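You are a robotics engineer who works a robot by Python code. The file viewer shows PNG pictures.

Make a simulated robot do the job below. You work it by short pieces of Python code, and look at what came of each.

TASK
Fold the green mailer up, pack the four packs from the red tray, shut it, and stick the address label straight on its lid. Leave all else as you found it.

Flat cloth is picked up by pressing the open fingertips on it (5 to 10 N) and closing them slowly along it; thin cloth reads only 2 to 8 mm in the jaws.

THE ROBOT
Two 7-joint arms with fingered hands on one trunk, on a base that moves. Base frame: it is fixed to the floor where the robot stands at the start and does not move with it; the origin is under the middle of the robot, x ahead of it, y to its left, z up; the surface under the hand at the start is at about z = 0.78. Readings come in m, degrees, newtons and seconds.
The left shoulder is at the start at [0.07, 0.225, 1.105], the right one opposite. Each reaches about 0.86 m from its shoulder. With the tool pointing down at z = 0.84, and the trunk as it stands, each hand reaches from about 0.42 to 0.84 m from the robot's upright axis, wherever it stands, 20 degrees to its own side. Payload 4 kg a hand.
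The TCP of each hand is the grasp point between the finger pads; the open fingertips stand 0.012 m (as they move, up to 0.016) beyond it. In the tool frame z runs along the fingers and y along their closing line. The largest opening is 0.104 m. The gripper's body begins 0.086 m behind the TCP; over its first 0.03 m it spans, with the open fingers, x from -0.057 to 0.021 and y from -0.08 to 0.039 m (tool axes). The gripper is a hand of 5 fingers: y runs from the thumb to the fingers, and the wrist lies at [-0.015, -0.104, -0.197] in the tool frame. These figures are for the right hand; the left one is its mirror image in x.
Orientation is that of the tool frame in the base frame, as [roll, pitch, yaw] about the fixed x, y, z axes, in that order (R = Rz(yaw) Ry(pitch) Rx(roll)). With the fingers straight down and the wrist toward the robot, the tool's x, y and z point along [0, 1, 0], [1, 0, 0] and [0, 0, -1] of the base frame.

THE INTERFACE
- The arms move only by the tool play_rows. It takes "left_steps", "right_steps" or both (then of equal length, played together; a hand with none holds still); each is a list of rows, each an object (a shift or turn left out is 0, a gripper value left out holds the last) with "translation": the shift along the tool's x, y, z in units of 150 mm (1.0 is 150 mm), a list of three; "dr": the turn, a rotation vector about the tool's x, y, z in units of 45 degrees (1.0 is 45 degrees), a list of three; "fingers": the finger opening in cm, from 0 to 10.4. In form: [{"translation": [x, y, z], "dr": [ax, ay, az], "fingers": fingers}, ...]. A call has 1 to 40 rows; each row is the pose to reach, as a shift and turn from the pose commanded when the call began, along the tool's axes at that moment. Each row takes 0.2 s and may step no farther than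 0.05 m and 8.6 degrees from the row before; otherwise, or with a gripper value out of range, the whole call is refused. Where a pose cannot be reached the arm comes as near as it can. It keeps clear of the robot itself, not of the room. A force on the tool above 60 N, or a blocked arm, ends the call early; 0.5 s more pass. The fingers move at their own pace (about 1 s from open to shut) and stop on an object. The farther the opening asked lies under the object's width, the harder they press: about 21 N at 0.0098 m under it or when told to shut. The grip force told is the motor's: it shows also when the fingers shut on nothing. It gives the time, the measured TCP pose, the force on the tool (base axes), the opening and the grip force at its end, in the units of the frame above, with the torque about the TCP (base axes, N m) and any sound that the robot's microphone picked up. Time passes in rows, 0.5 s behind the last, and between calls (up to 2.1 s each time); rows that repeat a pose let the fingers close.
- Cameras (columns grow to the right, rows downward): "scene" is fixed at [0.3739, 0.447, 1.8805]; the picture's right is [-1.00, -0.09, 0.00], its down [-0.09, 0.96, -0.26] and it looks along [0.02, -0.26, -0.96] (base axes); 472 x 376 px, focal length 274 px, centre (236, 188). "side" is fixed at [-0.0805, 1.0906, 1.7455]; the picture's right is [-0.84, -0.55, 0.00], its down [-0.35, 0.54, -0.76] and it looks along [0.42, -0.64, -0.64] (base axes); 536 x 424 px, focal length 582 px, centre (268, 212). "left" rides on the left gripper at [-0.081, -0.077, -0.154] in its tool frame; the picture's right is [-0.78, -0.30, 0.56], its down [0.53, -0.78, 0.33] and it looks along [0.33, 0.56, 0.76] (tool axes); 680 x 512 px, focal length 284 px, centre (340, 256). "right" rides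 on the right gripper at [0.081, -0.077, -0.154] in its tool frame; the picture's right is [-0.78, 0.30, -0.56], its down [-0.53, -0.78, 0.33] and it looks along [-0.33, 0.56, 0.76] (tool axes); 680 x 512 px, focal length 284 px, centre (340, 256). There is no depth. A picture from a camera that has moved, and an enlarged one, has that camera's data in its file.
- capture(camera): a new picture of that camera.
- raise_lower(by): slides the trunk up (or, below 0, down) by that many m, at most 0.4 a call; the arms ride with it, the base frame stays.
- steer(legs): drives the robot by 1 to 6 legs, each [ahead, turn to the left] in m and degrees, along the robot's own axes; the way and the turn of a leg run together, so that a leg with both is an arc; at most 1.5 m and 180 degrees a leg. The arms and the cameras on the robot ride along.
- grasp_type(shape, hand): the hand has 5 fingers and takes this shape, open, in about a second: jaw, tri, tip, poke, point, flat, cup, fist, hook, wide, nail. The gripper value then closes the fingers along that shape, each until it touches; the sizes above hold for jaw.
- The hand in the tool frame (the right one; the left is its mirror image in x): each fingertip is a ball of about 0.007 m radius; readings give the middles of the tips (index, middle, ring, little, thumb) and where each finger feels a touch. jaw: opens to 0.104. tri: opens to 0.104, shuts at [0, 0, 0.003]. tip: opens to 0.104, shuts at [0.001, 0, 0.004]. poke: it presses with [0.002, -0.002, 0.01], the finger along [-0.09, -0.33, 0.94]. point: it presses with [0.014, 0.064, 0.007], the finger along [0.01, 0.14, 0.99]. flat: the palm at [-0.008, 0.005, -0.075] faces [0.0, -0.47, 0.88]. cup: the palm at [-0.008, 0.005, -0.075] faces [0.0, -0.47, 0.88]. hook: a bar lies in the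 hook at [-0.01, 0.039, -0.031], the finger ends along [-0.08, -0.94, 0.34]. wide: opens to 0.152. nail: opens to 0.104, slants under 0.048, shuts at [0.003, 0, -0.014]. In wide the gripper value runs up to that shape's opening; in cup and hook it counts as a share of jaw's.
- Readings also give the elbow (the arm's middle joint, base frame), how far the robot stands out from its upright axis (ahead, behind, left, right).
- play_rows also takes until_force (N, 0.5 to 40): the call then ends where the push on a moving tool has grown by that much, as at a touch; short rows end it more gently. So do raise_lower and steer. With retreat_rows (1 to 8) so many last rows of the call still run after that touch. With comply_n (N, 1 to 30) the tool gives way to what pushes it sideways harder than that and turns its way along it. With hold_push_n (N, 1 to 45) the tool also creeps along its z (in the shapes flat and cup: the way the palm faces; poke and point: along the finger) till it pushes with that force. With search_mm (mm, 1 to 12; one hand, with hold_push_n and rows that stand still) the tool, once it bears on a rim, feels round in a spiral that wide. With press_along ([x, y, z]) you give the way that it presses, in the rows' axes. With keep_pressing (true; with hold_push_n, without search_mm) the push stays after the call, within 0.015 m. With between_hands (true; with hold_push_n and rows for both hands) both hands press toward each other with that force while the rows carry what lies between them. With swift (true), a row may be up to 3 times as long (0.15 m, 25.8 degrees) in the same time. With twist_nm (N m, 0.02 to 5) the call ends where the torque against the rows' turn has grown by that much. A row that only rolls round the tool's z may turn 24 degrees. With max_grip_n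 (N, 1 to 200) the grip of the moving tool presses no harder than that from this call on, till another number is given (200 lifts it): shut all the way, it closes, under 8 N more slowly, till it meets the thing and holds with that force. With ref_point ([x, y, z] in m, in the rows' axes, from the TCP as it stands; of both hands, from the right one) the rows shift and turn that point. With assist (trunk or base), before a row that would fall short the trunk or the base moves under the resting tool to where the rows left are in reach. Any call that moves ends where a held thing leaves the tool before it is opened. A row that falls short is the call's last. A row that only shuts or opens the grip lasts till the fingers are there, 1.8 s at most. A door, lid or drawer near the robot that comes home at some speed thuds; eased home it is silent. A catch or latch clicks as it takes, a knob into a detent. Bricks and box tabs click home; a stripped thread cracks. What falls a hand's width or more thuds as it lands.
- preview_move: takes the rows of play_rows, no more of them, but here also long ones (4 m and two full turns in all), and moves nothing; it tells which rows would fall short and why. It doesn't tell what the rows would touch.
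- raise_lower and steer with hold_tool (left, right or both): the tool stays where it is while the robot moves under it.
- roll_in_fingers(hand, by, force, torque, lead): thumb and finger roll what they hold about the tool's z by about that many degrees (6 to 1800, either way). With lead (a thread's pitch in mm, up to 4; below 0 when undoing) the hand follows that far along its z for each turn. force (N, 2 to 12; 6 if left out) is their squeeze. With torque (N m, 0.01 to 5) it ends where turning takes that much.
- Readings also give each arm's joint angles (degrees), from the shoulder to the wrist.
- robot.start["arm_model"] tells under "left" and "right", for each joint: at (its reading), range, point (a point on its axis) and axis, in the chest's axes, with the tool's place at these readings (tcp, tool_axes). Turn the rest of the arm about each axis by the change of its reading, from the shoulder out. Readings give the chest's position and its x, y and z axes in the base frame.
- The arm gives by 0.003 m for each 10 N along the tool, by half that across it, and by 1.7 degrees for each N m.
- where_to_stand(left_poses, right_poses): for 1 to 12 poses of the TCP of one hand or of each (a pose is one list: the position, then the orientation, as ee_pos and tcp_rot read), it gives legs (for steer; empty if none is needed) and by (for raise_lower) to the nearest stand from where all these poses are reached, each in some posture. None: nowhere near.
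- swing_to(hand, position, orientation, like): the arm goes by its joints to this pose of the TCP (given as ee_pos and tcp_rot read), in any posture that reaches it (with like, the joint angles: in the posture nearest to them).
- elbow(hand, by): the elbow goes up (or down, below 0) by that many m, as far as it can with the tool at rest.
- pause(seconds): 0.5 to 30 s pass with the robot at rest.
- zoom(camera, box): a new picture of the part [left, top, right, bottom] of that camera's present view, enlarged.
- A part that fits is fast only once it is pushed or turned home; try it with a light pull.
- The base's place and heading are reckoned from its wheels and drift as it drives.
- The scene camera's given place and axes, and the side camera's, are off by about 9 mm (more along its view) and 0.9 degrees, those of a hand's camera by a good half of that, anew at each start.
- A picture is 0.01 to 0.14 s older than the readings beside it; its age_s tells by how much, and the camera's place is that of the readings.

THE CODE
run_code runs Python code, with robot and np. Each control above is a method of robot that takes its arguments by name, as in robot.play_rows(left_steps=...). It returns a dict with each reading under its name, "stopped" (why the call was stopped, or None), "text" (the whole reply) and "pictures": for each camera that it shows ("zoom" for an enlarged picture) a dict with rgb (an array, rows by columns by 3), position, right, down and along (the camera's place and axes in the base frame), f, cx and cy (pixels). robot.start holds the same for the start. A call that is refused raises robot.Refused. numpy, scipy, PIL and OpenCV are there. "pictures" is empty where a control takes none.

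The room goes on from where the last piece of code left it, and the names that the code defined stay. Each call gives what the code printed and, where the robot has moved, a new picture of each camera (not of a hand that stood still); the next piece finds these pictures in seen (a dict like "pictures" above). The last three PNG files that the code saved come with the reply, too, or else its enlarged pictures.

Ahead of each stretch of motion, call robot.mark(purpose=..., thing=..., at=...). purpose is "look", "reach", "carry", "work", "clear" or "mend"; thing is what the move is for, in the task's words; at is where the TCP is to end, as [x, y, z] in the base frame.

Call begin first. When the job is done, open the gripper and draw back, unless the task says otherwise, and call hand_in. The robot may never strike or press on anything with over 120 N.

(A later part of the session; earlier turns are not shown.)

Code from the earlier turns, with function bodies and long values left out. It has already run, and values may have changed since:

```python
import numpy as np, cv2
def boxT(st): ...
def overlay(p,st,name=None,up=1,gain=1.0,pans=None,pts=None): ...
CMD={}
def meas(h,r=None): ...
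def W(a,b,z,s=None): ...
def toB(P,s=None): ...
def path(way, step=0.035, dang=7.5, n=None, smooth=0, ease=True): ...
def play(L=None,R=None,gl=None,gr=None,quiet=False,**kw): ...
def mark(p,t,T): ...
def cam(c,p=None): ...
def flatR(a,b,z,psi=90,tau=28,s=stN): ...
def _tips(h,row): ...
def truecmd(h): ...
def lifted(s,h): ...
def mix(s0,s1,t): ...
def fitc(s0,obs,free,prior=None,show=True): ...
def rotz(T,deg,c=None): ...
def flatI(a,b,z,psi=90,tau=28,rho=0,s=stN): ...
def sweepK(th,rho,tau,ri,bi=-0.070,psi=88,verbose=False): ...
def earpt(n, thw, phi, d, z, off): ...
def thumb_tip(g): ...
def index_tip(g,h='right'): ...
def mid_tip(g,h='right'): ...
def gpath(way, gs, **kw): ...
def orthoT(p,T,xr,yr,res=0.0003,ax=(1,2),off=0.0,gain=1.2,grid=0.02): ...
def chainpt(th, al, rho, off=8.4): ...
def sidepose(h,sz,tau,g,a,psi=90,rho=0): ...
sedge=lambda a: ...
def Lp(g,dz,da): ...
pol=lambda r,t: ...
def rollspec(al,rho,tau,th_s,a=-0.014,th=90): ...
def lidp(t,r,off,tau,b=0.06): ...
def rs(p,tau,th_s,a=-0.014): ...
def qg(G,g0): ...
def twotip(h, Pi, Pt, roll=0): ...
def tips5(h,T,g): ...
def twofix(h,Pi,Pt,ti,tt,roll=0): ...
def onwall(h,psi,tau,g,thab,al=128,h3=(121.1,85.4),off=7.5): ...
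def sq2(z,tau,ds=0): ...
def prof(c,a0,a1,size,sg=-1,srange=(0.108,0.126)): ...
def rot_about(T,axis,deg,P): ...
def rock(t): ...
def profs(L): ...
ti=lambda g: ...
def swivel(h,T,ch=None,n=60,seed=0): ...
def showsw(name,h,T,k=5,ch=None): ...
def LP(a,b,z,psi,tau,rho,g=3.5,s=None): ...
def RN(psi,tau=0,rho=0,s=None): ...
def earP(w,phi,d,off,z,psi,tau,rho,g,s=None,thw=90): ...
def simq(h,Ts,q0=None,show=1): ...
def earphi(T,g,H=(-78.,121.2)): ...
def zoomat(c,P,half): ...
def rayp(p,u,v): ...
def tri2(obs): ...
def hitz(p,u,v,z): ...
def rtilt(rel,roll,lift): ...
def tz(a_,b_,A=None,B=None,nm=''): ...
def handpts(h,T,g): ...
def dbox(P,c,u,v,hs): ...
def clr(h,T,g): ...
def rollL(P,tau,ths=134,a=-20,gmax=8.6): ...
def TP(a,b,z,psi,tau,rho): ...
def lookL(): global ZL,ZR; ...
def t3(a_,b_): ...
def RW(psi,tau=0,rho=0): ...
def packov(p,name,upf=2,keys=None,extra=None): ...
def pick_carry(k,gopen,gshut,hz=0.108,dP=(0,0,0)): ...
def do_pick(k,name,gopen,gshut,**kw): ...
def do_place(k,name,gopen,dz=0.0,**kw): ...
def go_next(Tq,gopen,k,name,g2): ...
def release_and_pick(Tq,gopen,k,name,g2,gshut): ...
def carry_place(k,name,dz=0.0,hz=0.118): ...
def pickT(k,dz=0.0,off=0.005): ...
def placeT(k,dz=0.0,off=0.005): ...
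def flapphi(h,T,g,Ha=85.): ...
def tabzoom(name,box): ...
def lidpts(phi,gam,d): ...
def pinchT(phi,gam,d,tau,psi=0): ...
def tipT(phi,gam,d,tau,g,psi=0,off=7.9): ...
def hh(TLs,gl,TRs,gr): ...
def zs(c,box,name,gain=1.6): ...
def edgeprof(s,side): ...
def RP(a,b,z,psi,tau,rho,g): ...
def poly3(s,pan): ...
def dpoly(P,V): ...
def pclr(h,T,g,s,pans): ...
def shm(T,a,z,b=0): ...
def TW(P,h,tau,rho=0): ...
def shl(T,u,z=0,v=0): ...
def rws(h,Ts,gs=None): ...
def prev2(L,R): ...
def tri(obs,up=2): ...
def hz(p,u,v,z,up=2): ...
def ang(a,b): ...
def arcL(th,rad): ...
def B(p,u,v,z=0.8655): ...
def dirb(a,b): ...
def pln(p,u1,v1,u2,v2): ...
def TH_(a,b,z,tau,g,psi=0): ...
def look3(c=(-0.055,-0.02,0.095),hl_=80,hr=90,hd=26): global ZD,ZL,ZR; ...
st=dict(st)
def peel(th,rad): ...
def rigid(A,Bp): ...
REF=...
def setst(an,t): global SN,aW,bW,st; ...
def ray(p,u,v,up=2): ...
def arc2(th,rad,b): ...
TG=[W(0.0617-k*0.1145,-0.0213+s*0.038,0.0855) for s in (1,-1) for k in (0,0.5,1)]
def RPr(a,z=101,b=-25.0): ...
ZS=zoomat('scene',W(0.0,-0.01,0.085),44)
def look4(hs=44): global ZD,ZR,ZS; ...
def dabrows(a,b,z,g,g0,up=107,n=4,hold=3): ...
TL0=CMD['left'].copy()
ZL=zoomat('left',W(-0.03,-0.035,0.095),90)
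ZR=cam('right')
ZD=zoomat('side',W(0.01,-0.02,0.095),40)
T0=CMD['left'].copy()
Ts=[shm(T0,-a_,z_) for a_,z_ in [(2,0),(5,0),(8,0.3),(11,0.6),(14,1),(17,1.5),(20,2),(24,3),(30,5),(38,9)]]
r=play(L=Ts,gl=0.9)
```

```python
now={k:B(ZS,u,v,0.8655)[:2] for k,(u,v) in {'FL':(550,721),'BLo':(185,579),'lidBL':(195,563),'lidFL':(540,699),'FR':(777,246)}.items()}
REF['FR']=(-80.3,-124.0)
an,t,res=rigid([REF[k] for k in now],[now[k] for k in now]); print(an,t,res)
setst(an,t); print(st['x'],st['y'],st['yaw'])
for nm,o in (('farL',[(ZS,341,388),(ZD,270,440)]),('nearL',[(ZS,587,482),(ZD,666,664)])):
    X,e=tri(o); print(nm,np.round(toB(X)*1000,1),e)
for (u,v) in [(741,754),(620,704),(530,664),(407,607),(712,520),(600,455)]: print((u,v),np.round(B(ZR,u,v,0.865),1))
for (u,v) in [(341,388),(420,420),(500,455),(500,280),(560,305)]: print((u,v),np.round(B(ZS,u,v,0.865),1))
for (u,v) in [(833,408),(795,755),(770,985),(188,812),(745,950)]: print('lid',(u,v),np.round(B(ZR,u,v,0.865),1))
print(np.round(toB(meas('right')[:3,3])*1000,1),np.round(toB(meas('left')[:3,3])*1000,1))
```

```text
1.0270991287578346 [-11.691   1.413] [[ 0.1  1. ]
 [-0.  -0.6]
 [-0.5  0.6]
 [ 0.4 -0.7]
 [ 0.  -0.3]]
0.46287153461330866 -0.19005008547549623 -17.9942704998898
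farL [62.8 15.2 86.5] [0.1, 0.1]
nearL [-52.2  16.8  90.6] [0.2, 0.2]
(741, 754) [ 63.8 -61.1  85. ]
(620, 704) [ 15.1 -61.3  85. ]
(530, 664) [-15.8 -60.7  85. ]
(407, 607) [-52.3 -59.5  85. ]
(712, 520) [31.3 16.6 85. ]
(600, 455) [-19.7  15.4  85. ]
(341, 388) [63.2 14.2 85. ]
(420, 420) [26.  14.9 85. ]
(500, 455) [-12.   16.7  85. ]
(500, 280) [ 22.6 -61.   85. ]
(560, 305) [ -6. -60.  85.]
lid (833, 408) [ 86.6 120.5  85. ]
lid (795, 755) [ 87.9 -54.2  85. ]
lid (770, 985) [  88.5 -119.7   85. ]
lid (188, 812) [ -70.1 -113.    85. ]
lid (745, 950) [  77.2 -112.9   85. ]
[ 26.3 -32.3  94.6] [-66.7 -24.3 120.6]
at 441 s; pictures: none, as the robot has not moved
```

```python
TG=[W(0.063-k*0.1145,-0.0223+s*0.038,0.085) for s in (1,-1) for k in (0,0.5,1)]
def dab(a,b,z,up=106,n=2,hold=3):
    T0=CMD['right']; p=toB(T0[:3,3])*1000
    A=shm(T0,0,99-p[2]); A2=shm(T0,(a-p[0])*0.12,up-p[2],(b-p[1])*0.12)
    mid=path([A2,shm(RPr(a,up,b),-(a-p[0])*0.08,0,-(b-p[1])*0.08)],n=n,ease=False)
    return [A,A2]+mid+[RPr(a,99,b),RPr(a,(99+z)/2,b)]+[RPr(a,z,b)]*hold
Ts=dab(19,-7.5,90.3)
LREST=TP(-95,190,230,-5,45,0)
TsL,gL=gpath([CMD['left'],shm(CMD['left'],-18,28,30),LREST],[0.9,2,8],step=0.04,smooth=1)
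print(len(Ts),len(TsL)); print(prev2(TsL,Ts+[Ts[-1]]*max(0,len(TsL)-len(Ts)))[:600])
for T,g in zip(TsL,gL): print(tips5('left',T,g))
```

```text
9 8
Traceback (most recent call last):
  File "code267", line 10, in <module>
    print(len(Ts),len(TsL)); print(prev2(TsL,Ts+[Ts[-1]]*max(0,len(TsL)-len(Ts)))[:600])
                                   ~~~~~^^^^^^^^^^^^^^^^^^^^^^^^^^^^^^^^^^^^^^^^^
  File "code206", line 9, in prev2
    def prev2(L,R): return robot.preview_move(left_steps=rws('left',L),right_steps=rws('right',R))['text']
                           ~~~~~~~~~~~~~~~~~~^^^^^^^^^^^^^^^^^^^^^^^^^^^^^^^^^^^^^^^^^^^^^^^^^^^^^
Refused: give rows for one hand, or as many for the one as for the other
at 441 s; pictures: none, as the robot has not moved
```

```python
TsL,gL=gpath([CMD['left'],shm(CMD['left'],-18,28,30),LREST],[0.9,2,8],step=0.04,smooth=1,n=9)
print(prev2(TsL,Ts)[:600])
for T,g in zip(TsL,gL): print(tips5('left',T,g))
print([np.round(toB(T[:3,3])*1000).tolist() for T in Ts])
```

```text
left hand would fall short: row 7, 8, 9 (row 7: joint 4 at its end (1 is at the shoulder); short by 0.026 m and 3.0 degrees; the last pose is in reach with the trunk moved by 0.1 m; with assist the robot looks for a place from which the rows are in reach)
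left fingertips at the last pose, as now bent (base frame): [[0.439, 0.01, 1.016], [0.446, 0.025, 1.016], [0.45, 0.042, 1.018], [0.449, 0.059, 1.028], [0.425, 0.023, 0.999]]
right fingertips at the last pose, as now bent (base frame): [[0.477, -0.193, 0.866], [0.492, -0.198, 0.867], [0.508, -0.2, 0.87], [0.523, -0.204, 0.882], [0.474, -0.211,
[[-64, -20, 141], [-60, -3, 142], [-62, 14, 145], [-70, 31, 152], [-76, -11, 117]]
[[-70, 3, 161], [-67, 20, 162], [-68, 36, 165], [-77, 53, 172], [-86, 12, 130]]
[[-71, 29, 178], [-68, 46, 179], [-69, 63, 182], [-78, 79, 189], [-93, 39, 140]]
[[-71, 56, 195], [-68, 73, 195], [-69, 89, 198], [-77, 106, 206], [-99, 67, 150]]
[[-69, 83, 210], [-66, 100, 210], [-68, 117, 213], [-75, 133, 221], [-104, 95, 159]]
[[-67, 111, 225], [-64, 127, 225], [-66, 144, 228], [-73, 160, 237], [-110, 122, 168]]
[[-64, 138, 239], [-62, 155, 239], [-63, 171, 243], [-70, 188, 252], [-117, 150, 178]]
[[-61, 165, 253], [-59, 182, 253], [-61, 199, 257], [-68, 215, 266], [-123, 178, 188]]
[[-60, 181, 261], [-58, 197, 261], [-59, 214, 264], [-66, 230, 274], [-127, 193, 194]]
[[27.0, -32.0, 99.0], [26.0, -29.0, 106.0], [23.0, -19.0, 106.0], [20.0, -9.0, 106.0], [19.0, -7.0, 99.0], [19.0, -7.0, 95.0], [19.0, -7.0, 90.0], [19.0, -7.0, 90.0], [19.0, -7.0, 90.0]]
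at 441 s; pictures: scene, side
```

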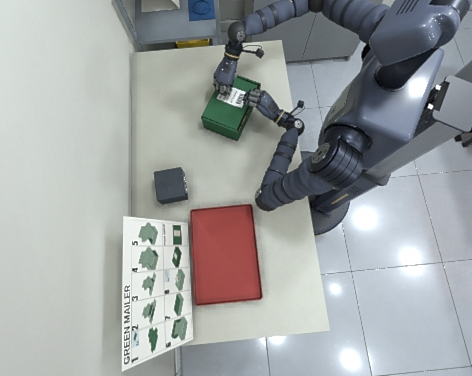

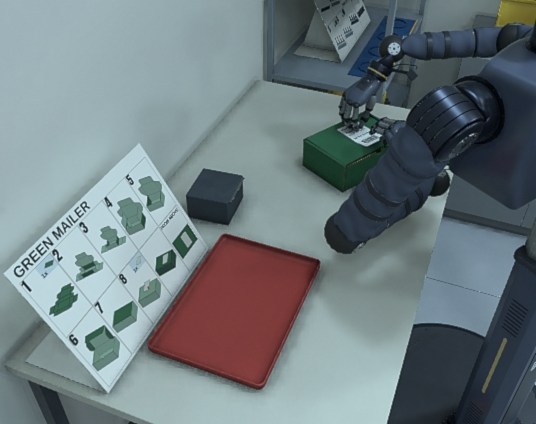

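```python
LREST=TP(-55,225,190,-5,50,0)
TsL,gL=gpath([CMD['left'],shm(CMD['left'],-12,30,35),LREST],[0.9,2,7],step=0.04,smooth=1,n=9)
print(prev2(TsL,Ts)[:400])
for T,g in zip(TsL,gL): print(tips5('left',T,g), min(round((P[2]-r_-0.78)*1000) for P,r_ in handpts('left',T,g)))
```

```text
every row is in reach
left fingertips at the last pose, as now bent (base frame): [[0.488, 0.031, 0.977], [0.494, 0.047, 0.977], [0.498, 0.064, 0.979], [0.497, 0.08, 0.988], [0.474, 0.043, 0.958]]
right fingertips at the last pose, as now bent (base frame): [[0.477, -0.193, 0.866], [0.492, -0.198, 0.867], [0.508, -0.2, 0.87], [0.523, -0.204, 0.882], [0.474, -0.211, 0.868]]
[[-62, -18, 142], [-58, -1, 143], [-60, 16, 146], [-68, 33, 153], [-73, -9, 118]] 80
[[-64, 9, 161], [-60, 26, 161], [-62, 43, 164], [-70, 60, 171], [-79, 19, 130]] 98
[[-60, 40, 173], [-57, 57, 173], [-58, 74, 176], [-67, 90, 183], [-80, 50, 135]] 114
[[-55, 72, 183], [-52, 88, 183], [-54, 105, 186], [-62, 122, 194], [-81, 82, 140]] 128
[[-49, 103, 191], [-46, 120, 192], [-48, 137, 195], [-56, 153, 202], [-80, 114, 143]] 135
[[-43, 135, 199], [-40, 152, 200], [-42, 168, 203], [-50, 185, 211], [-80, 146, 146]] 139
[[-36, 167, 208], [-34, 184, 208], [-36, 200, 211], [-43, 217, 219], [-80, 178, 149]] 143
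[[-30, 199, 215], [-27, 215, 216], [-29, 232, 219], [-37, 248, 228], [-80, 210, 153]] 147
[[-26, 216, 220], [-24, 233, 220], [-25, 250, 223], [-33, 266, 232], [-80, 227, 155]] 149
at 441 s; pictures: scene, side
```

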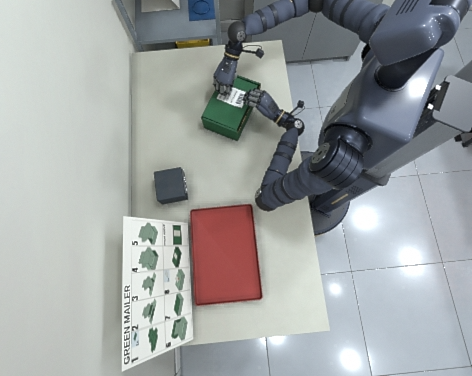

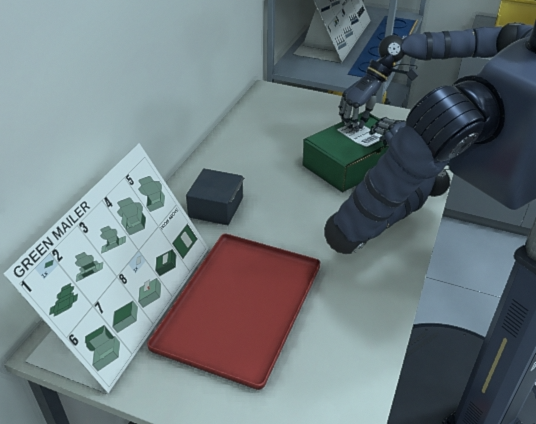

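```python
mark('work','address label',RPr(19,96,-7.5))
r=play(L=TsL,R=Ts,gl=gL,gr=1.0)
print(r['left_elbow'])
for a_,b_,z_ in [(-9,-7.5,89.0),(-9,-32,89.0)]:
    mark('work','address label',RPr(a_,95,b_))
    r=play(R=dab(a_,b_,z_),gr=1.0)
    if r['stopped']: break
look4(48)
```

```text
t=443.8 stopped=None
 l B=[-54.5 226.  190.6] F_B=[0.3 0.5 0.4] gap=0.0703 gf=0.0 q=[23, 69, -74, 144, 128, 74, -81] err=1.2mm 0.2deg
 r B=[18.9 -6.5 97.2] F_B=[-1.6 -0.7 12.8] gap=0.0097 gf=0.1 q=[70, 28, -84, 85, 97, -55, -42] err=7.0mm 0.2deg
  | right_touch: [-, -, -, -, [0.0038, -0.0154, 0.0121]]
  | left joints allow a turn about the tool's z of: [60.0, -110.0]
  | right joints allow a turn about the tool's z of: [200.0, -130.0]
  | stops so far: 1, the hardest at 61 N
[0.3125, 0.4447, 1.0833]
t=445.8 stopped=None
 l B=[-54.2 226.6 189.6] F_B=[-0.4  0.4  0.4] gap=0.0703 gf=0.1 q=[23, 69, -74, 143, 128, 74, -80] err=1.8mm 0.2deg
 r B=[-9.3 -8.6 96.2] F_B=[-0.5 -2.1 13.3] gap=0.0107 gf=0.1 q=[70, 31, -85, 92, 94, -53, -38] err=7.3mm 0.1deg
  | left_mean force: [-0.15, 0.15, -0.08]
  | right_mean force: [-1.17, -2.12, 13.82]
  | right_touch: [-, -, -, -, [0.0032, -0.0156, 0.0122]]
  | right joints allow a turn about the tool's z of: [190.0, -140.0]
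  | stops so far: 1, the hardest at 61 N
t=447.9 stopped=None
 l B=[-54.2 226.7 189.6] F_B=[0.6 1.6 0. ] gap=0.0703 gf=0.2 q=[23, 69, -74, 143, 128, 74, -80] err=1.9mm 0.2deg
 r B=[ -9.2 -31.3  95.6] F_B=[-0.4 -1.4 11. ] gap=0.0111 gf=0.0 q=[68, 35, -84, 94, 95, -54, -40] err=6.6mm 0.2deg
  | left_mean force: [0.07, 0.53, 0.0]
  | right_mean force: [-0.41, -1.34, 10.96]
  | right_touch: [-, -, -, -, [0.0036, -0.0162, 0.0118]]
  | right joints allow a turn about the tool's z of: [190.0, -140.0]
  | stops so far: 1, the hardest at 61 N
at 448 s; pictures: scene, right, left, side, a.png, b.png, c.png
```

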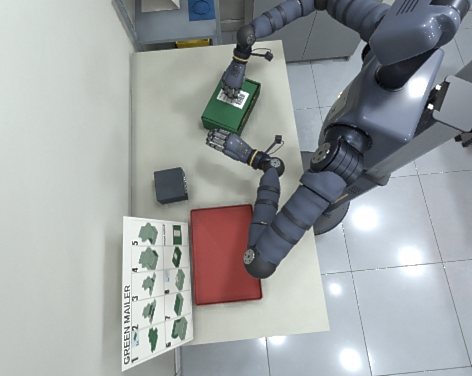

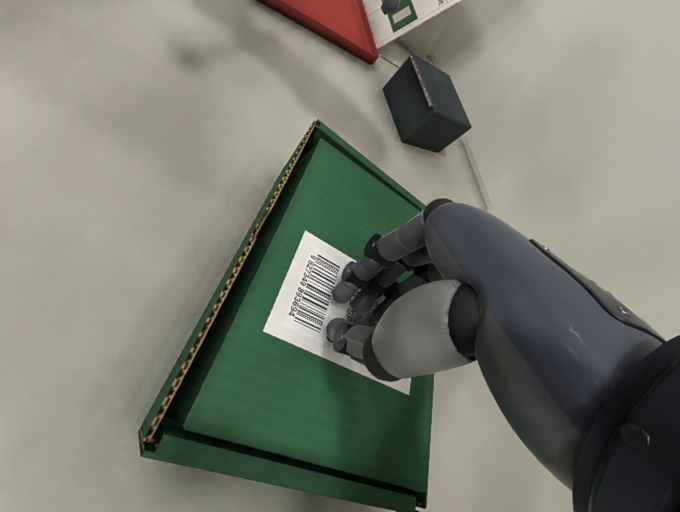

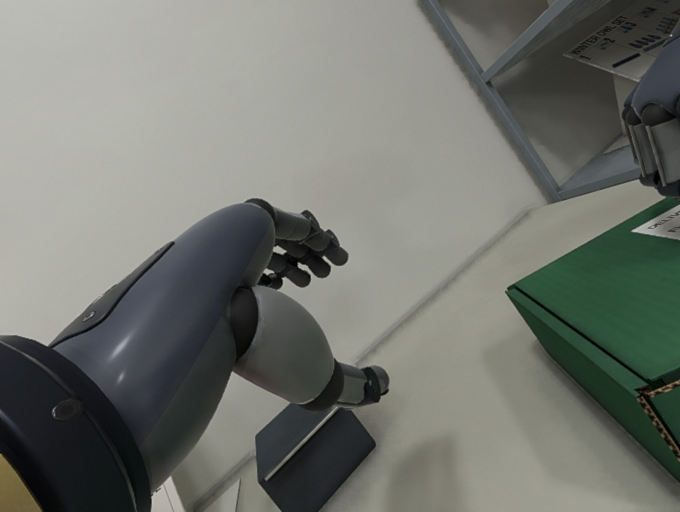

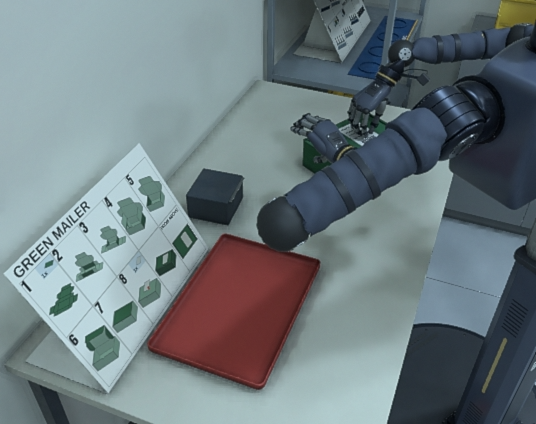

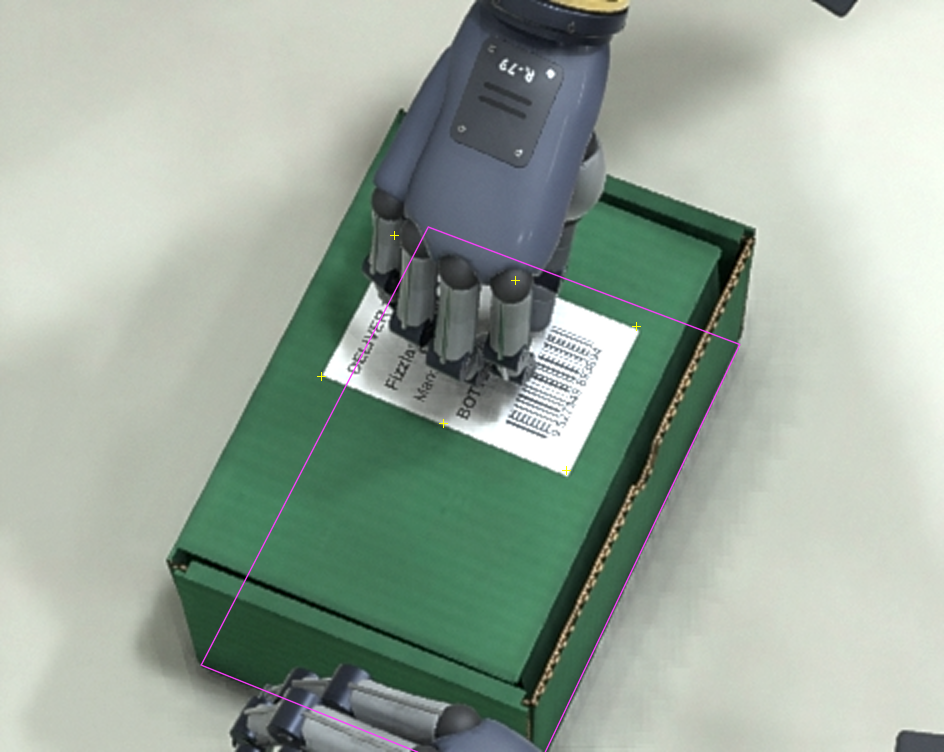

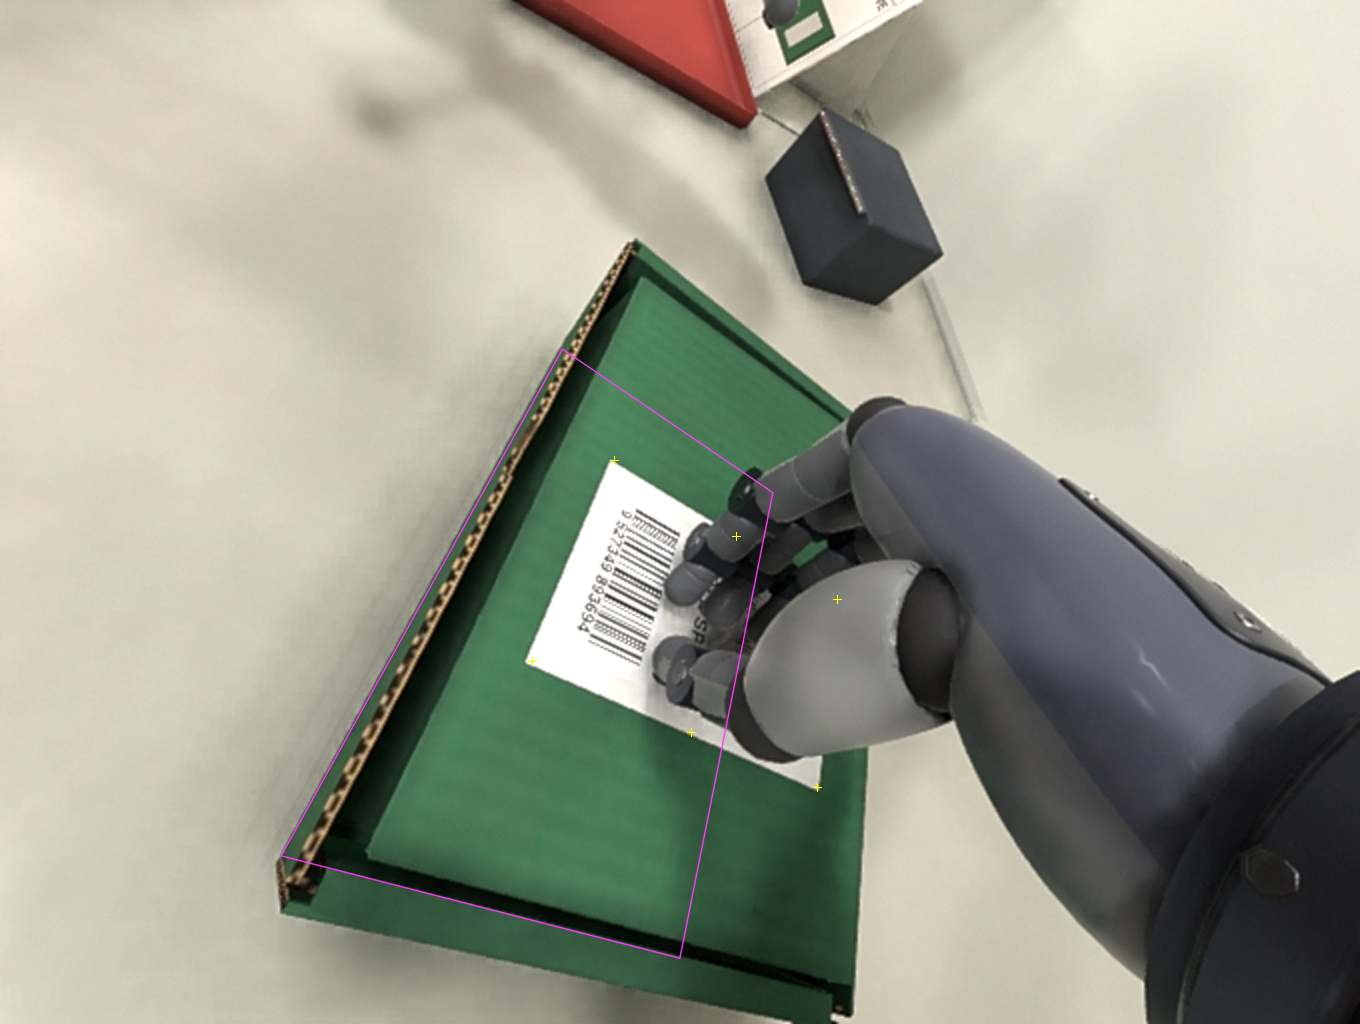

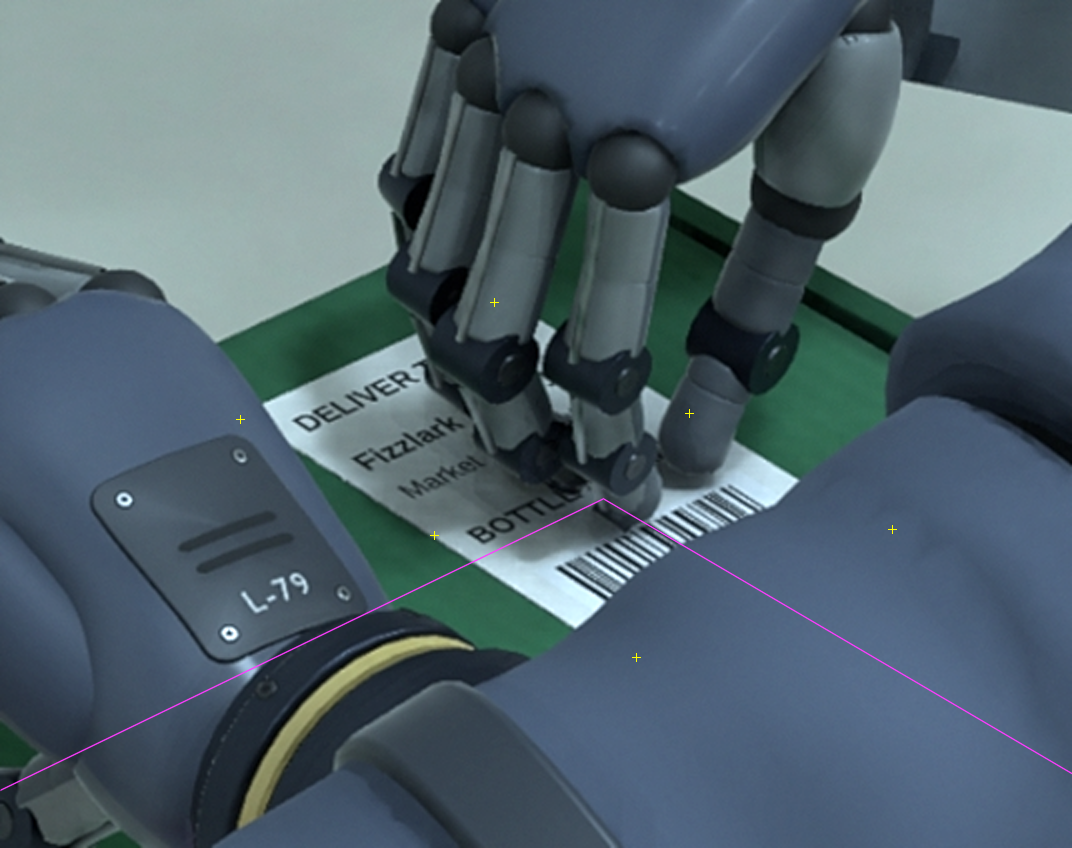

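```python
def cop(r):
    F=np.array(r.get('right_mean force',r['right_contact_force'])); M=np.array(r['right_ft_torque']); Rb=boxT(st)[:3,:3]
    F=Rb.T@F; M=Rb.T@M; z=-0.012
    return np.round(F,1), round((-(M[1])+z*F[0])/F[2]*1000,1), round((M[0]+z*F[1])/F[2]*1000,1)
print(r['right_ft_torque'],cop(r),r['right_fingertips'])
ZR=zoomat('right',meas('right')[:3,3],70); overlay(ZR,st,'a.png',up=2,gain=1.5,pans=['base'],pts=TG)
ZL=zs('left',[560,120,680,280],'b.png',gain=2)
```

```text
[-0.17, 0.12, -0.01] (array([ 0. , -1.4, 11. ]), np.float64(-5.6), np.float64(-16.6)) [[0.0063, 0.0116, 0.0044], [-0.0104, 0.0124, 0.0037], [-0.0262, 0.0125, -0.0005], [-0.0416, 0.0151, -0.0122], [-0.0001, -0.013, 0.0025]]
at 448 s; pictures: a.png, b.png
```

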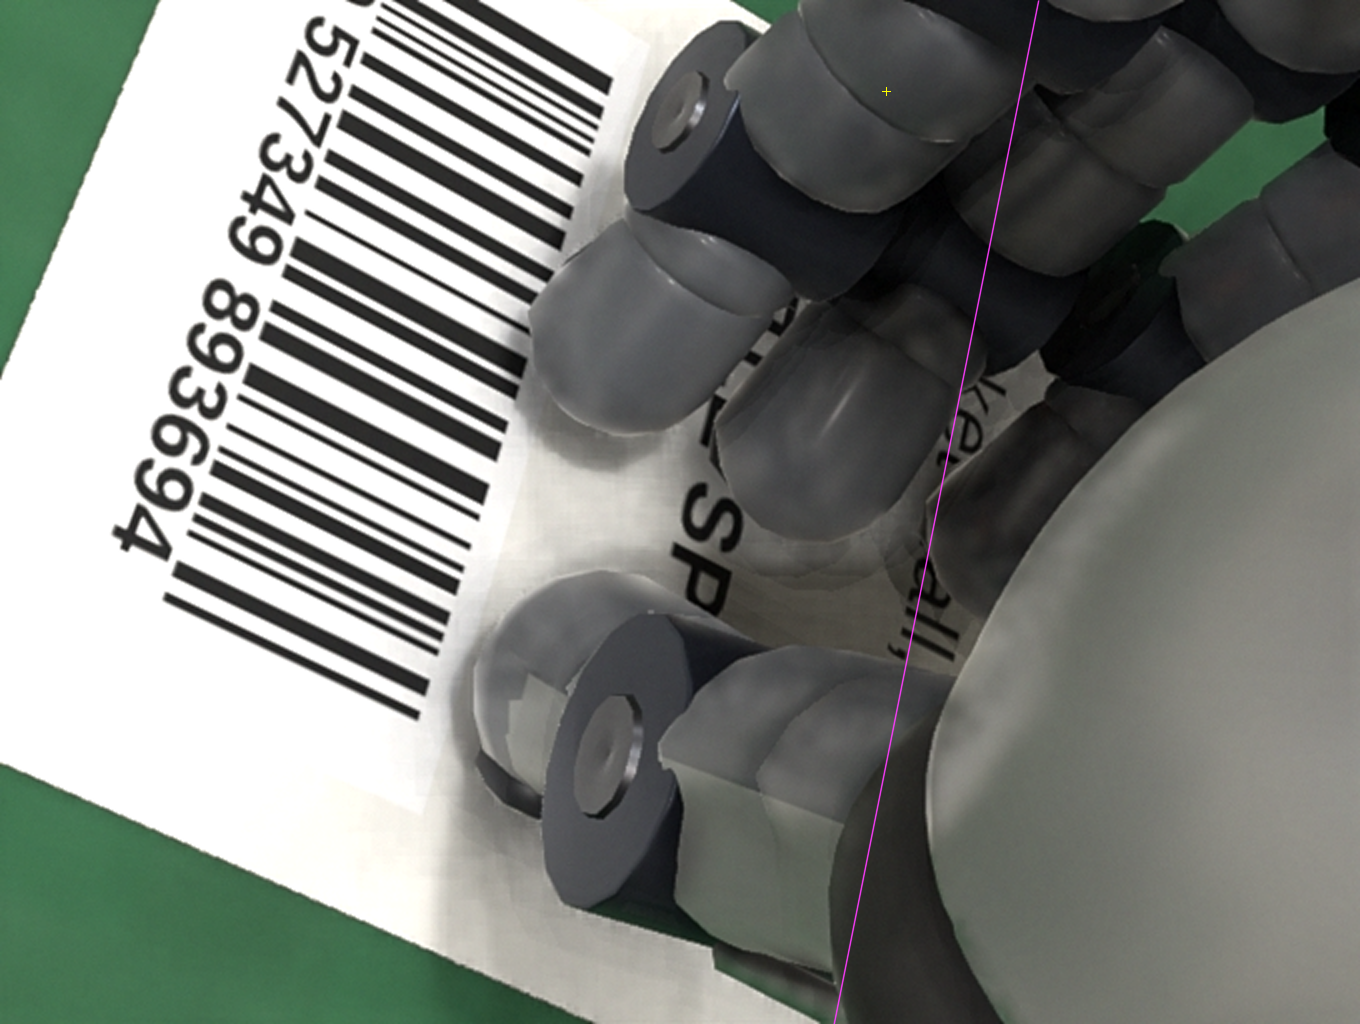

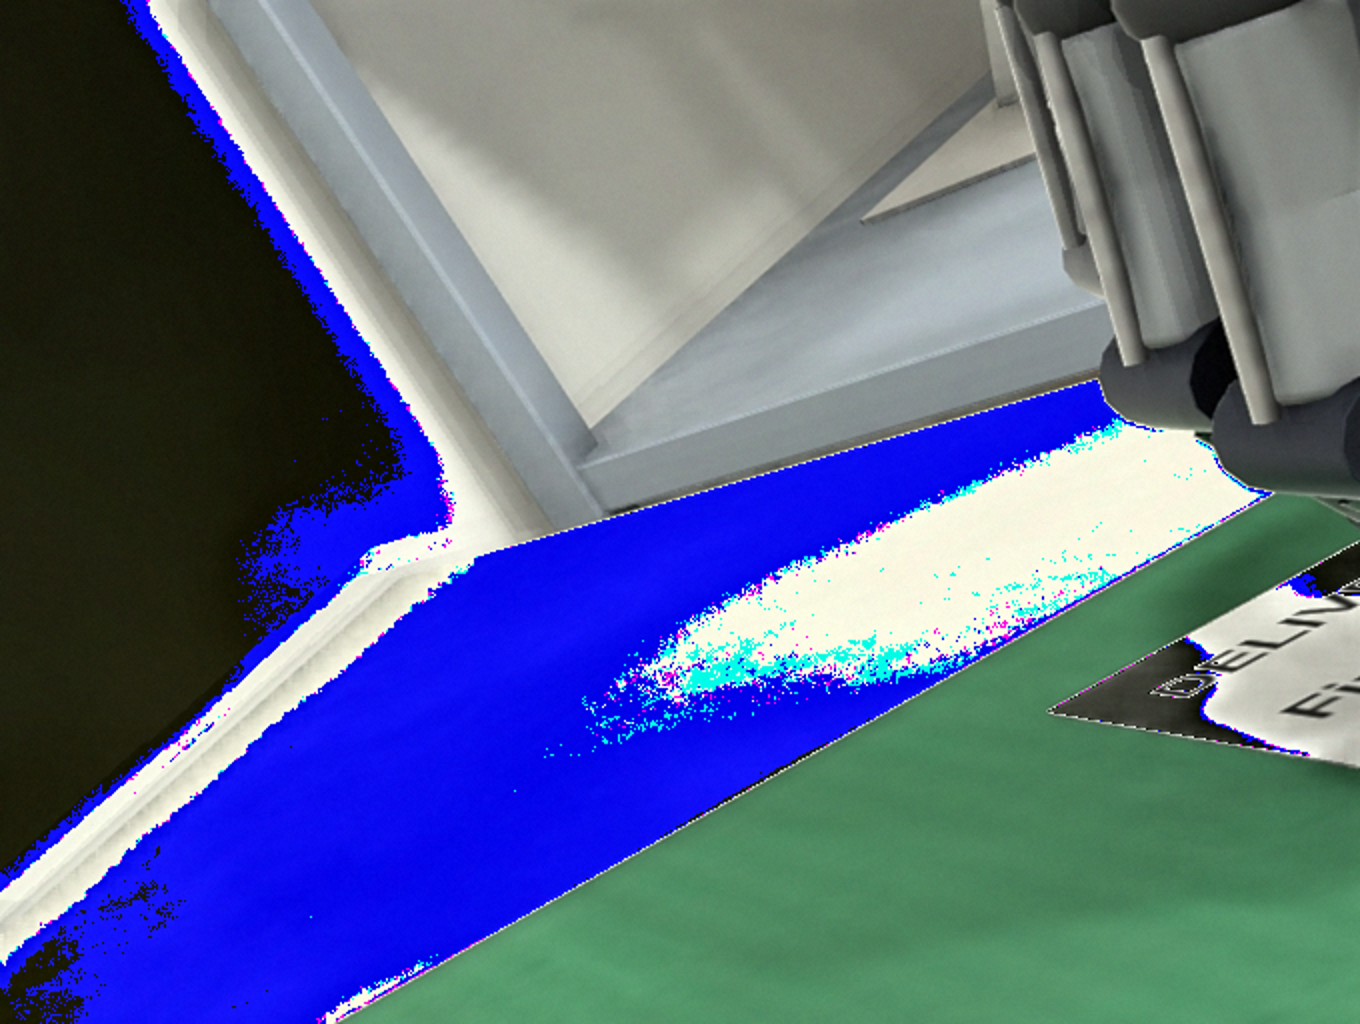

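```python
for a_,b_,z_ in [(-34,-32,87.8),(-34,-6.5,87.8),(-34,19.5,87.8),(-5,19.5,89.2),(24,19.5,90.4)]:
    mark('work','address label',RPr(a_,95,b_))
    r=play(R=dab(a_,b_,z_),gr=1.0,quiet=True)
    p=toB(meas('right')[:3,3])*1000; F,ca,cb=cop(r)
    print(np.round(p,1),F,'at',round(p[0]+ca,1),round(p[1]+cb,1),r.get('right_touch'),r['stopped'])
    if r['stopped']: break
look4(48)
```

```text
[-34.2 -32.9  94.7] [-0.1 -2.1 14.2] at -39.2 -49.9 [None, None, None, None, [0.0031, -0.0163, 0.0118]] None
[-33.8  -6.8  94.9] [-0.7 -2.6 13. ] at -37.2 -24.4 [None, None, None, None, [0.004, -0.0171, 0.0122]] None
[-33.1  19.6  95.7] [-0.7 -2.9 13.3] at -37.8 2.2 [None, None, None, None, [0.0039, -0.0164, 0.0123]] None
[-4.8 19.2 95.5] [-0.3 -1.8 10.7] at -10.2 2.6 [None, None, None, None, [0.0046, -0.0159, 0.0122]] None
[25.4 20.8 96.6] [-0.6 -1.3  9.8] at 17.6 -0.8 [None, None, None, None, [0.005, -0.0158, 0.0116]] None
at 458 s; pictures: scene, right, side, a.png, b.png, c.png
```

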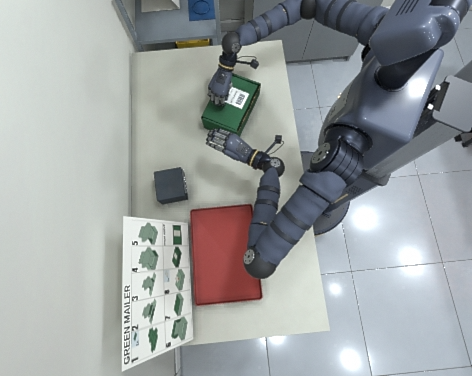

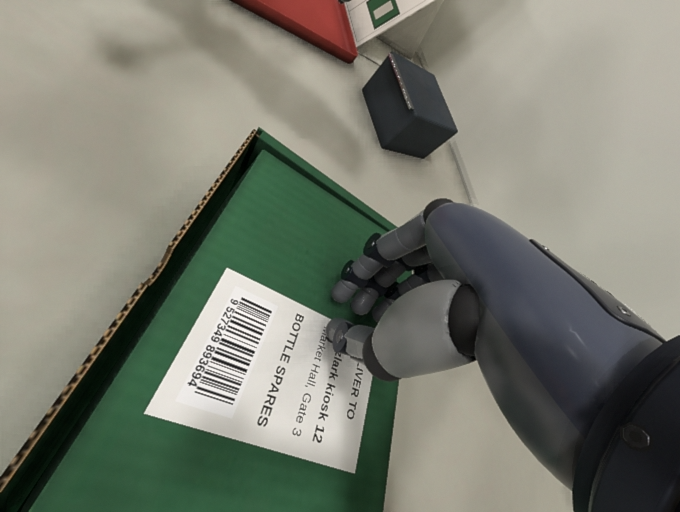

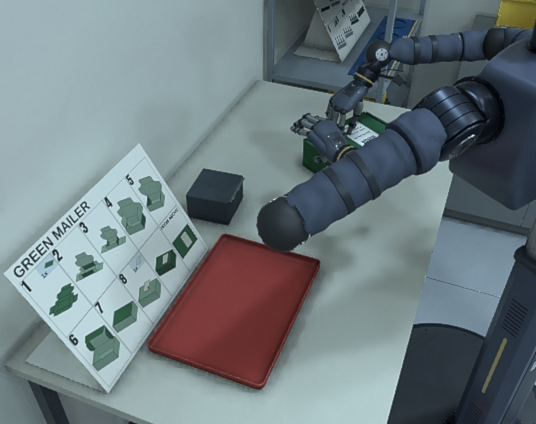

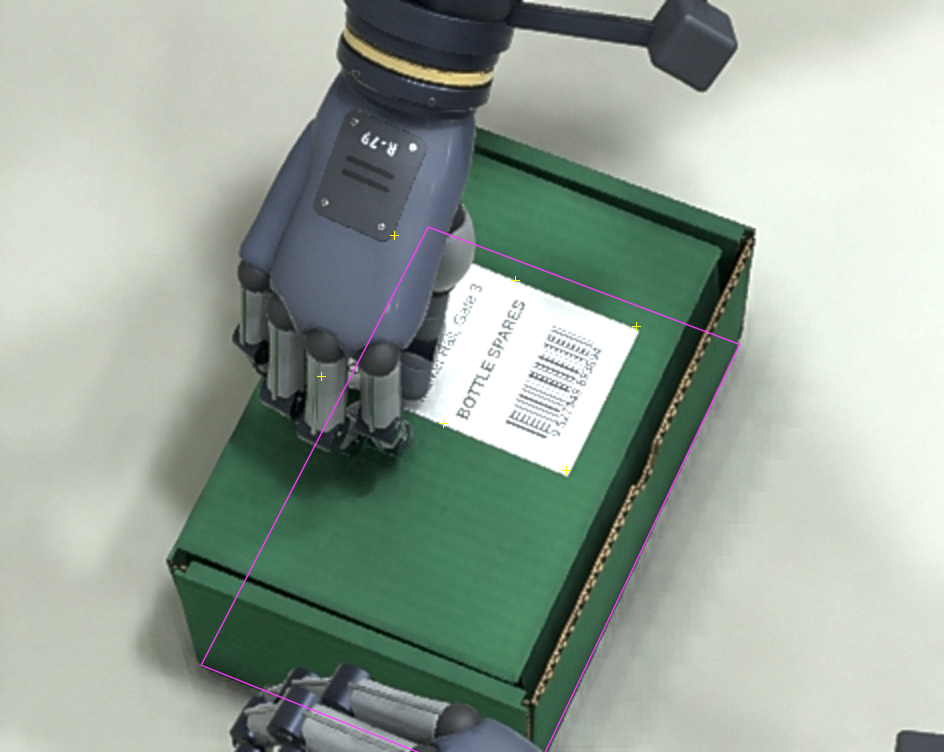

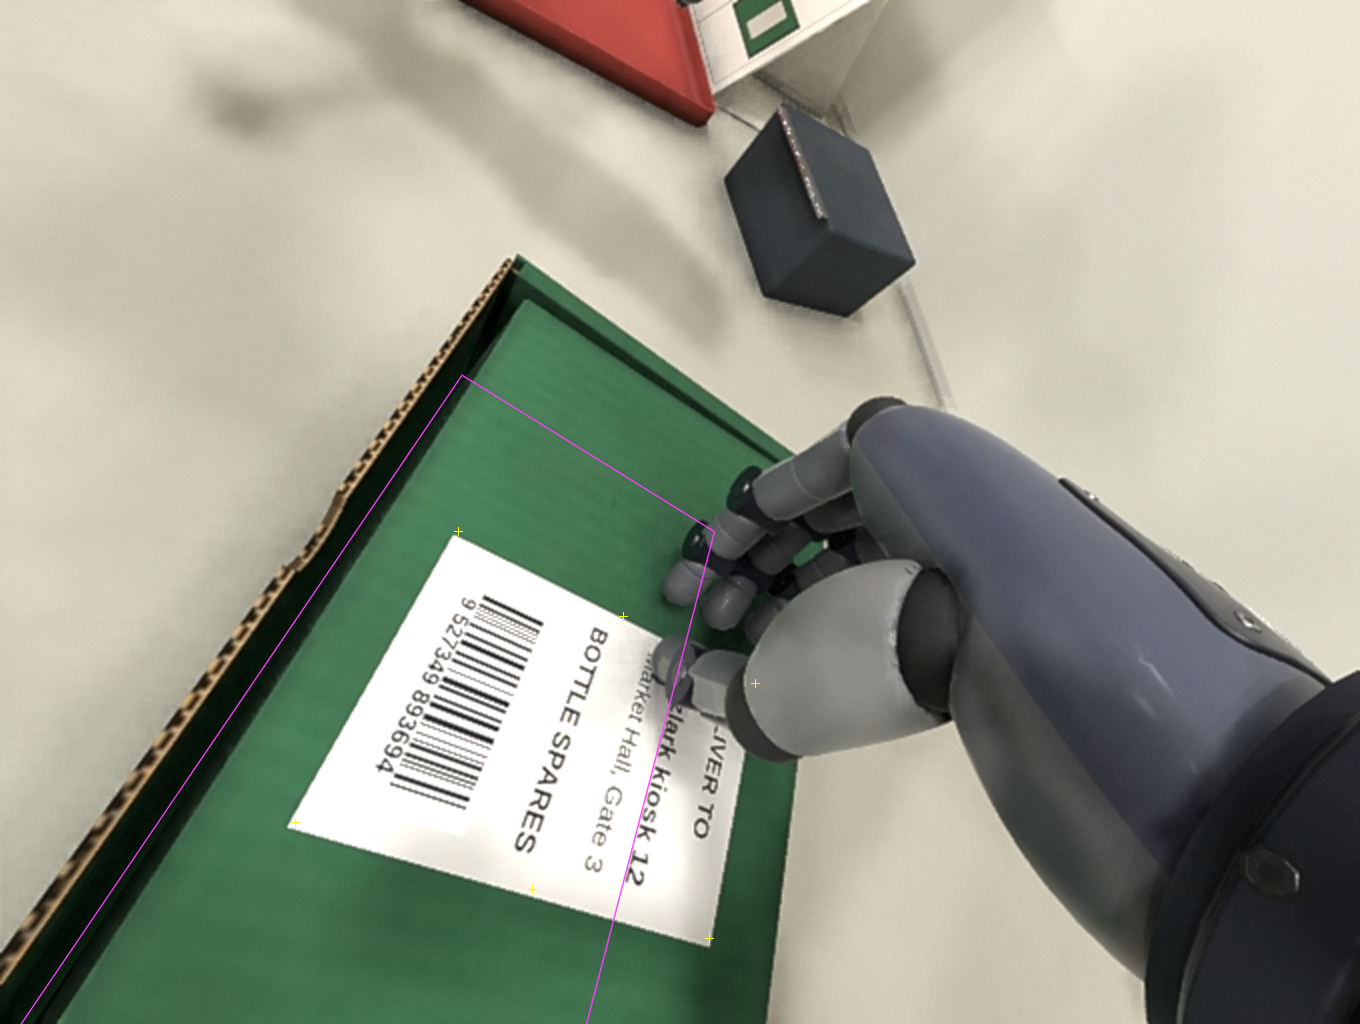

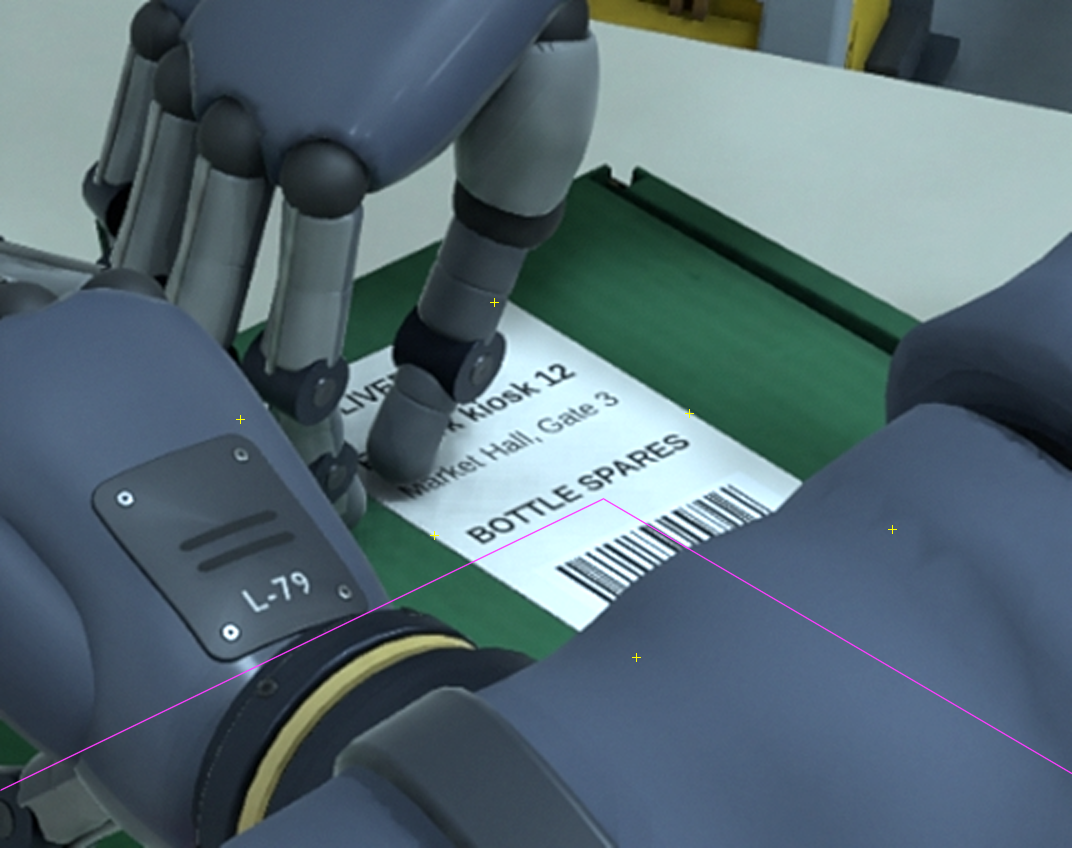

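```python
for a_,b_,z_ in [(53,19.5,90.4),(53,-6.5,90.4),(53,-32,90.4)]:
    mark('work','address label',RPr(a_,97,b_))
    r=play(R=dab(a_,b_,z_),gr=1.0,quiet=True)
    p=toB(meas('right')[:3,3])*1000; F,ca,cb=cop(r)
    print(np.round(p,1),F,'at',round(p[0]+ca,1),round(p[1]+cb,1),r.get('right_touch'),r['stopped'])
    if r['stopped']: break
look4(48)
```

```text
[53.8 20.2 96.8] [-0.1 -2.  11.6] at 50.5 4.8 [None, None, None, None, [0.0034, -0.0159, 0.0115]] None
[53.1 -6.9 96.2] [-0.7 -1.7 12.8] at 44.7 -20.6 [None, None, None, None, [0.0045, -0.0159, 0.0124]] None
[ 52.9 -32.4  97.3] [-0.3 -1.9 12.5] at 46.7 -52.0 [None, None, None, None, [0.0034, -0.0154, 0.0123]] None
at 464 s; pictures: scene, right, side, a.png, b.png, c.png
```

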